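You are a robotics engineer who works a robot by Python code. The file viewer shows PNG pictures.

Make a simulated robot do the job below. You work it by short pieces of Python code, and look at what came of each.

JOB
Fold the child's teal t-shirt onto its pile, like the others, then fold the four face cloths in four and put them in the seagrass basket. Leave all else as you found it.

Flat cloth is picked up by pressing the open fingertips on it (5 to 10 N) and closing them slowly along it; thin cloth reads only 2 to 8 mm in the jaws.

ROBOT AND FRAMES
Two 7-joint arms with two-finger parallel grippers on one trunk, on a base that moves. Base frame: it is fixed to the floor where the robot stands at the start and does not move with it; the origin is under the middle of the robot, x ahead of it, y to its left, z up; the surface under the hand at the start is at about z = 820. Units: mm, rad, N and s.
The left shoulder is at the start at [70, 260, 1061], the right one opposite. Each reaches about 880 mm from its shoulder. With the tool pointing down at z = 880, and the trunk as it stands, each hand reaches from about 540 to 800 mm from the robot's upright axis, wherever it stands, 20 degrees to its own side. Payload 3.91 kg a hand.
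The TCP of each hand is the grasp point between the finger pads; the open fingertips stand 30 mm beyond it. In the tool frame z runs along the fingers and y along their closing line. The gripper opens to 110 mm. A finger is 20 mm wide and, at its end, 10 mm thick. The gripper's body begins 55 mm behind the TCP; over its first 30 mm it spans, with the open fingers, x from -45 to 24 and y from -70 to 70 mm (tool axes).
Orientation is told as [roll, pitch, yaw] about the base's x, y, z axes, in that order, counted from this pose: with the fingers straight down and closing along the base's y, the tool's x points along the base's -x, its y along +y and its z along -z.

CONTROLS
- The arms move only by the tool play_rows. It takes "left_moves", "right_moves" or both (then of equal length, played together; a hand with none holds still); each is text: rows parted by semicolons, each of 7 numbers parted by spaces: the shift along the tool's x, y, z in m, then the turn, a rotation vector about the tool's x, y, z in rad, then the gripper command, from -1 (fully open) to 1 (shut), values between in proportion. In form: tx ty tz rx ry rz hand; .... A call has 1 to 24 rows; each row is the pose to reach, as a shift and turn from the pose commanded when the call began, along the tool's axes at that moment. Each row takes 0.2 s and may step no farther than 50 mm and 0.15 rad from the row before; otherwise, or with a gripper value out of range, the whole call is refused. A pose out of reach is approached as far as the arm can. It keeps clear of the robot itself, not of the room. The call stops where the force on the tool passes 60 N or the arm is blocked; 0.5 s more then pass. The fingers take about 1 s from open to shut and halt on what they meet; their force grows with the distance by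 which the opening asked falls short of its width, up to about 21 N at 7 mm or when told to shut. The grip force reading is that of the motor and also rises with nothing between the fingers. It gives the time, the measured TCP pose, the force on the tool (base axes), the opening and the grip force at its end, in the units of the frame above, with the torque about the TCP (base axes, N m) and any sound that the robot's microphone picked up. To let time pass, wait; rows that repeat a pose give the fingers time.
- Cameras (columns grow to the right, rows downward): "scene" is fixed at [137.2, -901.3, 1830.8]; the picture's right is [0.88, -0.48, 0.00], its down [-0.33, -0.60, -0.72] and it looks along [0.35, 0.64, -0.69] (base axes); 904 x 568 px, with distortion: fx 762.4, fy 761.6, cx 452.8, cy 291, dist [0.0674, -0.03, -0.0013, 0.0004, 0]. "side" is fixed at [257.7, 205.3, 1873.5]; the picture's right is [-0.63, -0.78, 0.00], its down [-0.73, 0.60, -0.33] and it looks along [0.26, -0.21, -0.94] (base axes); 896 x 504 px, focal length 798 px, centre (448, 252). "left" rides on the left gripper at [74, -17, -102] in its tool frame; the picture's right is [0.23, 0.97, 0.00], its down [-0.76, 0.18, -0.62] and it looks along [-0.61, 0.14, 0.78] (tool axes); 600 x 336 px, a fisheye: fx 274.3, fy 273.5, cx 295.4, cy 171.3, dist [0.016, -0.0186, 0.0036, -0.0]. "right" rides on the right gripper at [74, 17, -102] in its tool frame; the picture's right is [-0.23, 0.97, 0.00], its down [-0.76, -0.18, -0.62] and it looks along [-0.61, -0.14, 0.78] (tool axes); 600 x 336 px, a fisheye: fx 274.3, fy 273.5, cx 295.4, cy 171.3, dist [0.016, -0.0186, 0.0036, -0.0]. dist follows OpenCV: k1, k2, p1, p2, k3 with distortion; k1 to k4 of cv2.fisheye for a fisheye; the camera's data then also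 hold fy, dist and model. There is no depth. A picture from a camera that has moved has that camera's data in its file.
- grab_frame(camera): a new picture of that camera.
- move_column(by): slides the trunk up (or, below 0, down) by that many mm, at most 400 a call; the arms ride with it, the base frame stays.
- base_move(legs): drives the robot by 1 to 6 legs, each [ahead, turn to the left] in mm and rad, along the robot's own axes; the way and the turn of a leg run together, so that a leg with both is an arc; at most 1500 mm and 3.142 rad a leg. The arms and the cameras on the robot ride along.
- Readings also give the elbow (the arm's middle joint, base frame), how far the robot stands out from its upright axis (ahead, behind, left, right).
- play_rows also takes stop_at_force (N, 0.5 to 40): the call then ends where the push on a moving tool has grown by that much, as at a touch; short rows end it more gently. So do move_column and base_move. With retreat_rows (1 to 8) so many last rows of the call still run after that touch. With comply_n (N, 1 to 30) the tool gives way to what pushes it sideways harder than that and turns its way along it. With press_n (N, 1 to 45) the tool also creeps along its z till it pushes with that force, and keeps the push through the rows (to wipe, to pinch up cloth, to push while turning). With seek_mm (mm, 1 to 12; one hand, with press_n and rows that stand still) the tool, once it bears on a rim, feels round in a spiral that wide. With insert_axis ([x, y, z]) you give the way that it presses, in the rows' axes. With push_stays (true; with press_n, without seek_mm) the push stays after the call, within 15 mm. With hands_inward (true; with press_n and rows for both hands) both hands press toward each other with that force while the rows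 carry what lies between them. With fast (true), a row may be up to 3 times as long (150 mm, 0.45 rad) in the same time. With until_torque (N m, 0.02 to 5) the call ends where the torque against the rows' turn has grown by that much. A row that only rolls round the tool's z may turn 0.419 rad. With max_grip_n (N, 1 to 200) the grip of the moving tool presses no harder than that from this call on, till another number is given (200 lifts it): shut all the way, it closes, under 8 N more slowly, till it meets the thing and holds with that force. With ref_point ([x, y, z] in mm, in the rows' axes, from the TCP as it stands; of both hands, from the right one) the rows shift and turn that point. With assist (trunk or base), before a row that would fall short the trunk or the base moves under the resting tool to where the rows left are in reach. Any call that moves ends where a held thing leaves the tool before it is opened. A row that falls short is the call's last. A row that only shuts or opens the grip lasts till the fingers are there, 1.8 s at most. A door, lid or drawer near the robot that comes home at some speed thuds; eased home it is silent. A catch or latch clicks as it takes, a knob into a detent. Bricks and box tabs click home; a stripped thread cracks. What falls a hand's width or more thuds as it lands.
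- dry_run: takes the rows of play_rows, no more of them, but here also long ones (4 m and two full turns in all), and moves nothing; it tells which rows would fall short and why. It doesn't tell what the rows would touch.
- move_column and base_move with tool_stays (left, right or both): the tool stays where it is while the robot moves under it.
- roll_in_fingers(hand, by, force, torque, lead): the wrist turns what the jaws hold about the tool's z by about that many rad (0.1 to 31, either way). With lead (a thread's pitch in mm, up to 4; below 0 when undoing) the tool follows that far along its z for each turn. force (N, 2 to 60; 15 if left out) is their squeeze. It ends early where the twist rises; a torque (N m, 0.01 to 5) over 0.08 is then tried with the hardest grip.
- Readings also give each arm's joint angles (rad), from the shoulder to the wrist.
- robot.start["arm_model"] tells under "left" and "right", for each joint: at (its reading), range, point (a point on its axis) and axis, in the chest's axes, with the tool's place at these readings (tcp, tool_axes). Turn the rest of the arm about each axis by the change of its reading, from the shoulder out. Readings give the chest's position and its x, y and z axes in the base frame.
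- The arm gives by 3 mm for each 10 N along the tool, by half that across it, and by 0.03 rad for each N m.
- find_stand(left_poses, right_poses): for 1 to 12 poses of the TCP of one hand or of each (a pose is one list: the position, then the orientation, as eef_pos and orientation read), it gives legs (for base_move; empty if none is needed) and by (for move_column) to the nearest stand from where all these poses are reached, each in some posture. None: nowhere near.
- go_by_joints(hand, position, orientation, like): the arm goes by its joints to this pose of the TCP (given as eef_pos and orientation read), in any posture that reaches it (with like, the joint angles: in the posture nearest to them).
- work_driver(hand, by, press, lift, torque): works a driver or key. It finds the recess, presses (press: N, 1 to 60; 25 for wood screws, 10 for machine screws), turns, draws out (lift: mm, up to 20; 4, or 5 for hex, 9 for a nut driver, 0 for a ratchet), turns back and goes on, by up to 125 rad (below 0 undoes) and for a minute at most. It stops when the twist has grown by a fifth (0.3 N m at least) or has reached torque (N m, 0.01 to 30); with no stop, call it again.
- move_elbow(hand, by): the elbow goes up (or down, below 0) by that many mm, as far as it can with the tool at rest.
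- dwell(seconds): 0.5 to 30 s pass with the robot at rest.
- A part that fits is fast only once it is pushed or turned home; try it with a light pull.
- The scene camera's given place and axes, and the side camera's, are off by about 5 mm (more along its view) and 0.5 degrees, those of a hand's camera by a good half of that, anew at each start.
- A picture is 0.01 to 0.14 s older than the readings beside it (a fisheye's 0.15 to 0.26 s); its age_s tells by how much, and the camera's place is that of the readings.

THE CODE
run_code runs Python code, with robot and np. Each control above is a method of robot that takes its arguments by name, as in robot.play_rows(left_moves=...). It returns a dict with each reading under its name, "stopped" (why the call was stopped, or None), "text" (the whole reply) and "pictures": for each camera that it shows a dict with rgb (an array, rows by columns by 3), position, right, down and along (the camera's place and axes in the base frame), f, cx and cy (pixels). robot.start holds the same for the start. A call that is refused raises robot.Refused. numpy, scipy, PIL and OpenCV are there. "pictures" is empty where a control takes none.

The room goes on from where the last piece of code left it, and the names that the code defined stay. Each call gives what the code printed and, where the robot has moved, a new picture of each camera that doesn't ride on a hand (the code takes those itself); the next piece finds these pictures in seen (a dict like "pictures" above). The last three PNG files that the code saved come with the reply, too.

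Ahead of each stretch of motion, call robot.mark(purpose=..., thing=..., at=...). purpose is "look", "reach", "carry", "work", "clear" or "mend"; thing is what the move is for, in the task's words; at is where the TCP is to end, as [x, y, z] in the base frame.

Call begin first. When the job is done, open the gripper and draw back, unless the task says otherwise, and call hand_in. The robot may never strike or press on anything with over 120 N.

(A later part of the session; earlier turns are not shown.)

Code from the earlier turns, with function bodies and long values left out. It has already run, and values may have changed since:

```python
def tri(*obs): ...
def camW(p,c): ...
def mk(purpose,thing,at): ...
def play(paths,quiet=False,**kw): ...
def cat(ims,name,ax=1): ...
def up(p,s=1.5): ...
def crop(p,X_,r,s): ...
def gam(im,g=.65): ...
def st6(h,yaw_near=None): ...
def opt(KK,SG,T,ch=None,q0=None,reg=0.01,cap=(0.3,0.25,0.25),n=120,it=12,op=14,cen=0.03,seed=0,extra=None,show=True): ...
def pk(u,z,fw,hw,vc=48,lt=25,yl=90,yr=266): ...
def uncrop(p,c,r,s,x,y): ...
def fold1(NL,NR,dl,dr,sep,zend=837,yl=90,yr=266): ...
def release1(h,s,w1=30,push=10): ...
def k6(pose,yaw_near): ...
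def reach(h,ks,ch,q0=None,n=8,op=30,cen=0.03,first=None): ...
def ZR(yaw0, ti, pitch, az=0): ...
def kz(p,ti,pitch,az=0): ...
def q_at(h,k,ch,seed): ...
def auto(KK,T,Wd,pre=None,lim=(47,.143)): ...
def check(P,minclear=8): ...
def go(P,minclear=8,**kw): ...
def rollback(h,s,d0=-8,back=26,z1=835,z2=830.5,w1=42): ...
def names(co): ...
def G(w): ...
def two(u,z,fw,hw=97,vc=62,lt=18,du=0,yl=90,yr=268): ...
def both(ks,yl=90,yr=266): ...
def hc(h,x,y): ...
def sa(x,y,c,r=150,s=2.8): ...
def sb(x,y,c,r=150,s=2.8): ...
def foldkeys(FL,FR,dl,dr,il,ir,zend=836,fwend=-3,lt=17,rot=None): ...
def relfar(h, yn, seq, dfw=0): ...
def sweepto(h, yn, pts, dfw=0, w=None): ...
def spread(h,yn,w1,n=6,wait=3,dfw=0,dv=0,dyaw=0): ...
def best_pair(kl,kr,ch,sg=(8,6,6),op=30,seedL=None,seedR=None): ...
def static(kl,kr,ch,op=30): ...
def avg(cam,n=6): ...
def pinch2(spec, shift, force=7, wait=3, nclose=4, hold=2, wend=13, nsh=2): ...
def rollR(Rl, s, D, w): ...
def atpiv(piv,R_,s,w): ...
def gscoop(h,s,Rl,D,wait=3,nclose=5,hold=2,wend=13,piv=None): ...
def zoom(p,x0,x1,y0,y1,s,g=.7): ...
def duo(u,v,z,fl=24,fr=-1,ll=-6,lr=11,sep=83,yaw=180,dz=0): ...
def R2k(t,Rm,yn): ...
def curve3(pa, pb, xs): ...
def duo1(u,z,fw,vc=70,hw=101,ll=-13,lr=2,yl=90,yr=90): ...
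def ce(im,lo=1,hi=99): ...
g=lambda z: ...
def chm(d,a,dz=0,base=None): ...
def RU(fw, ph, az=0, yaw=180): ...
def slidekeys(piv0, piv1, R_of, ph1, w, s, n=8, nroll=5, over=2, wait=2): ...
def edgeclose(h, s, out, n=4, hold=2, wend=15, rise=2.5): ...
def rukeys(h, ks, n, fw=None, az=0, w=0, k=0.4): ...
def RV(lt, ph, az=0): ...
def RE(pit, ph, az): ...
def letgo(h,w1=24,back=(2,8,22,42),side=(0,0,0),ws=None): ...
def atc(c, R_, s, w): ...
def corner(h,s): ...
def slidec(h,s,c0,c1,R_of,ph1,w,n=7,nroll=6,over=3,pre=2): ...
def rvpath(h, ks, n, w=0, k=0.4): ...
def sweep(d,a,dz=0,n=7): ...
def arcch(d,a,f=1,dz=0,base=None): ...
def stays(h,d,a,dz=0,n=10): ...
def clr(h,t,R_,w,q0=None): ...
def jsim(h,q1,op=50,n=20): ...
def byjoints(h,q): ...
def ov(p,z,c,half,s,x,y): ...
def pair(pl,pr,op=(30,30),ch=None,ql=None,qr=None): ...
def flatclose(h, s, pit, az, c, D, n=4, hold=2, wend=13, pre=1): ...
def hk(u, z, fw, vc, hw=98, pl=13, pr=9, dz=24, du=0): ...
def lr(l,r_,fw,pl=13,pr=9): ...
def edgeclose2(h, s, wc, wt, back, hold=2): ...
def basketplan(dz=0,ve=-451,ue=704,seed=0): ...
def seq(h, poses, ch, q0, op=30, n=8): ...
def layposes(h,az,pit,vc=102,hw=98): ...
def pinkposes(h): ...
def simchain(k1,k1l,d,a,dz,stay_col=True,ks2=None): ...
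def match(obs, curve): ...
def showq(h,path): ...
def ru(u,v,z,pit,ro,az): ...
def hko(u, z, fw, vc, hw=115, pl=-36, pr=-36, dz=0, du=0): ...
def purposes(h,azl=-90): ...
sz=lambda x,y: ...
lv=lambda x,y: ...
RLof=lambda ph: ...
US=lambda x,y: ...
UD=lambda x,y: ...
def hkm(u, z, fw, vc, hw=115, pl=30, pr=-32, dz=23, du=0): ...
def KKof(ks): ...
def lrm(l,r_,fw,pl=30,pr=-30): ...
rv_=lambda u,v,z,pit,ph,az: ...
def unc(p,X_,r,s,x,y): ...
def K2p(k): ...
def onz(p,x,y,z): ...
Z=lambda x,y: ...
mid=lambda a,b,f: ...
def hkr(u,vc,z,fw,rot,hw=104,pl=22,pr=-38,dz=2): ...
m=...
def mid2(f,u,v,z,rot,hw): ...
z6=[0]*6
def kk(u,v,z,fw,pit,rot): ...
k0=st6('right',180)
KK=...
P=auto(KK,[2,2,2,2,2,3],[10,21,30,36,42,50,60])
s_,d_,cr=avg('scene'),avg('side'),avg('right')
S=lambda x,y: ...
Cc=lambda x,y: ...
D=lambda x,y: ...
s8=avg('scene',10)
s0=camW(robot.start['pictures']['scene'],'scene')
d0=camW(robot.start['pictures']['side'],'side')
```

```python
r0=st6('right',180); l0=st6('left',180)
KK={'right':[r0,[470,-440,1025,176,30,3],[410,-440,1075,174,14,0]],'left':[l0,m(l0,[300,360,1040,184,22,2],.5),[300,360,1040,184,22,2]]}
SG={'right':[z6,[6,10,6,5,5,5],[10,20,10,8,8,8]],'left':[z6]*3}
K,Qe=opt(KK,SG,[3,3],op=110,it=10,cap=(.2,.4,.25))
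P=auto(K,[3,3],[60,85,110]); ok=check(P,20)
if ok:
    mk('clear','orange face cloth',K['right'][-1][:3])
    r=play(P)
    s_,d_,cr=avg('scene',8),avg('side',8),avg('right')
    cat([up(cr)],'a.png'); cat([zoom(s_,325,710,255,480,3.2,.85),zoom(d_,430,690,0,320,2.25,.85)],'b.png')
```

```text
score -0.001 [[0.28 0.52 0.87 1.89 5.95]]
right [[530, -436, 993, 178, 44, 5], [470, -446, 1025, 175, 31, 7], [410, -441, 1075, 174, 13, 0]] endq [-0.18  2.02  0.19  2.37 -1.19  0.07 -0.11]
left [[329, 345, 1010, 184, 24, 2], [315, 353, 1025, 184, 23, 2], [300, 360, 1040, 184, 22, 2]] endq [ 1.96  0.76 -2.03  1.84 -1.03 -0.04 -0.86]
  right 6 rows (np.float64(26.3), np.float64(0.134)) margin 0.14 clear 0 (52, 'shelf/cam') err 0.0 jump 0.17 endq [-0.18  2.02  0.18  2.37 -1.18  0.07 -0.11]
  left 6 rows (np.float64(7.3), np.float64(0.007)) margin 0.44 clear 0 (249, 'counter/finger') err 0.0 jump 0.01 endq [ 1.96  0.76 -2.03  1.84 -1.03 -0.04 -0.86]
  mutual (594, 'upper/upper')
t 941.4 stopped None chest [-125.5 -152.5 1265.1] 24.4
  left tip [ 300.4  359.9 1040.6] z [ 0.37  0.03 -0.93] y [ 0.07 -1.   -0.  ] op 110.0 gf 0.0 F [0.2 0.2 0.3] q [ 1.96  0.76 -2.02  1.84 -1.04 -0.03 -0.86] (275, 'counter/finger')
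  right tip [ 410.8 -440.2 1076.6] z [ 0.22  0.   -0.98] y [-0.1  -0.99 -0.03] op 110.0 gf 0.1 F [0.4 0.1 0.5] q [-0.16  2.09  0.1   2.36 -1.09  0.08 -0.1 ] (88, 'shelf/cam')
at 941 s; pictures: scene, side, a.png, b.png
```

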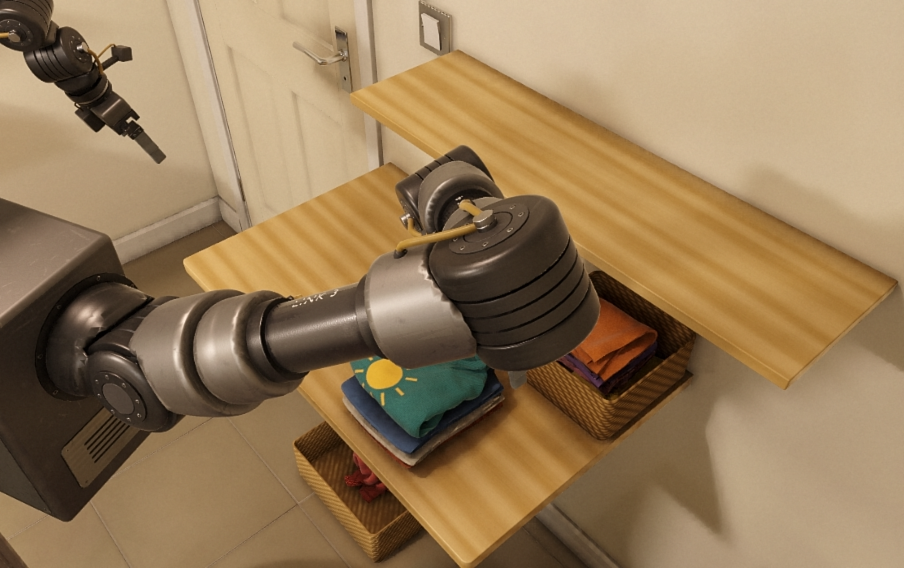

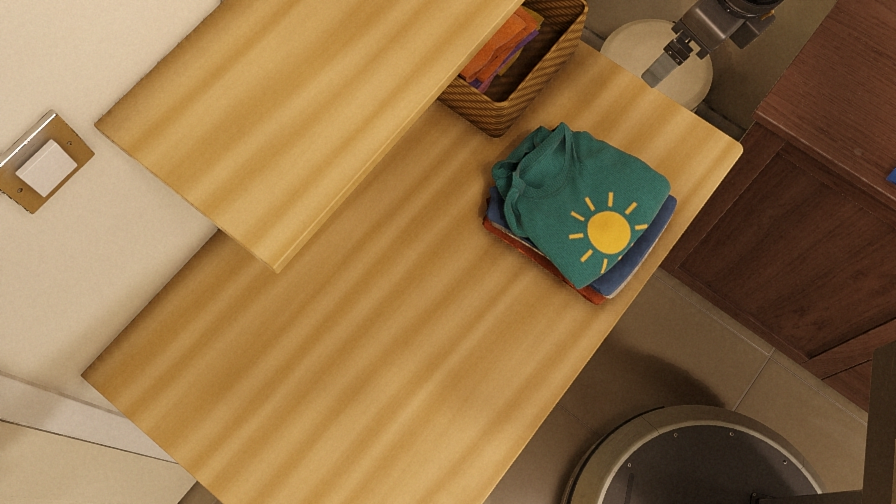

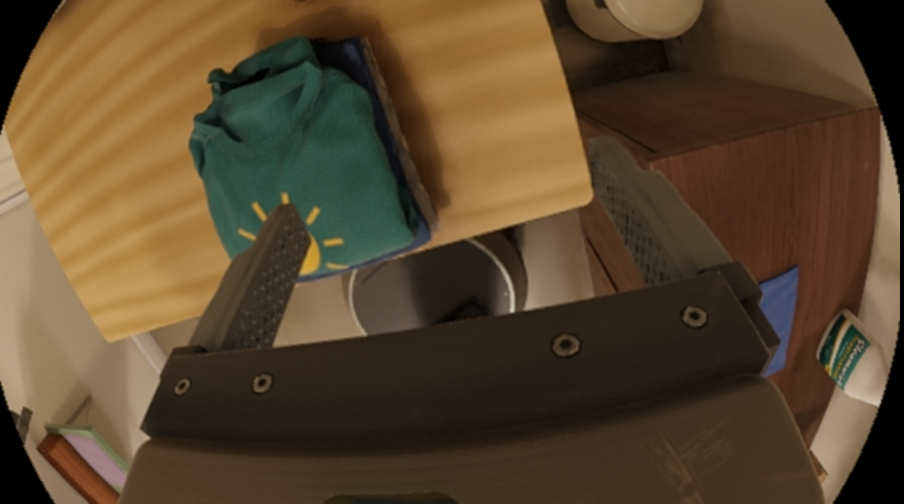

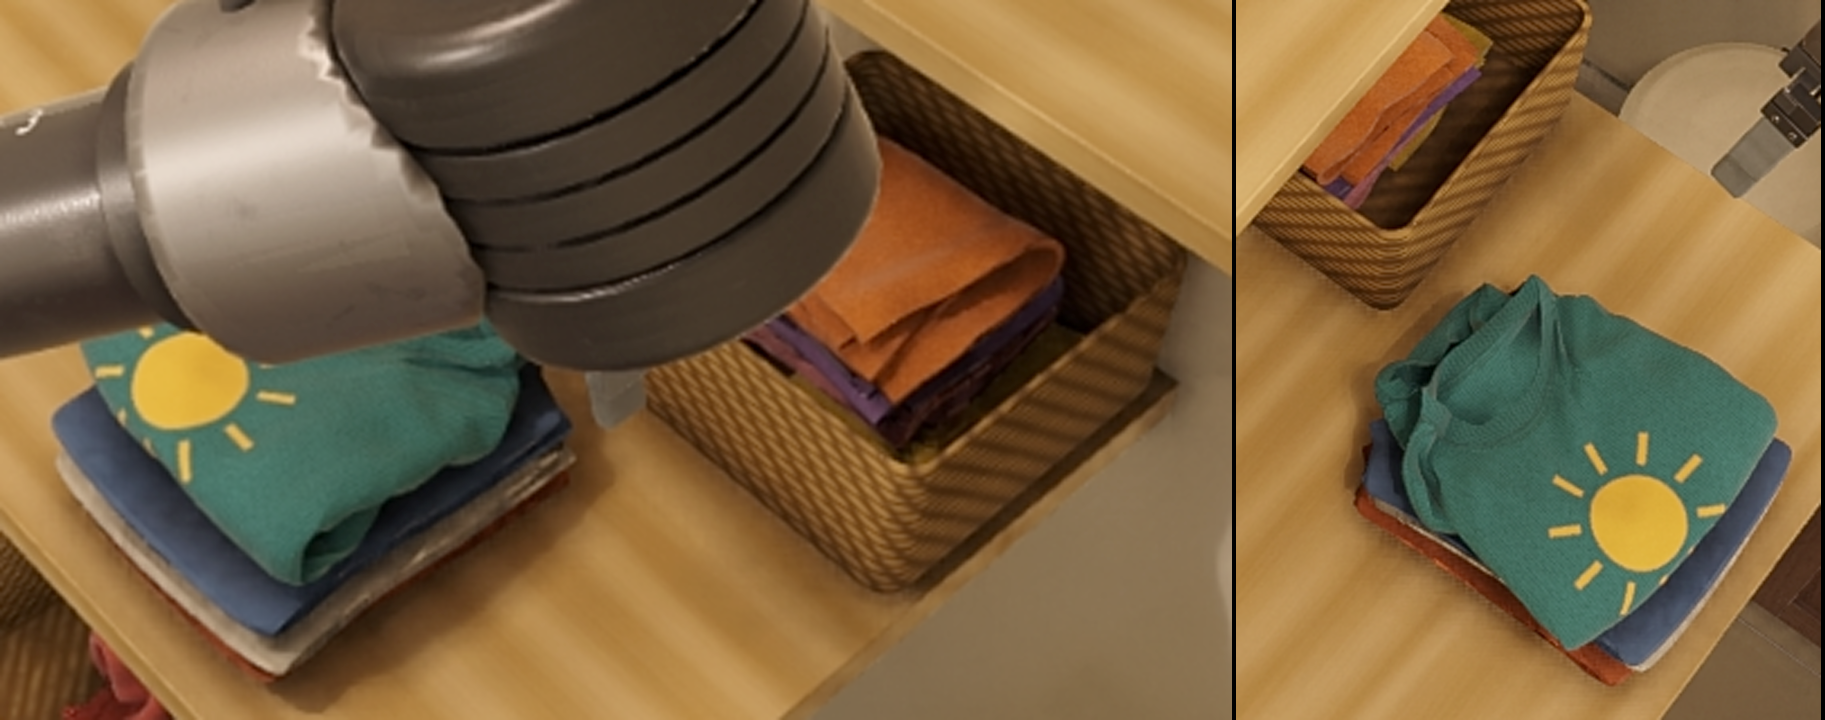

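Request:
hand_in()

```text
Handed in.
```

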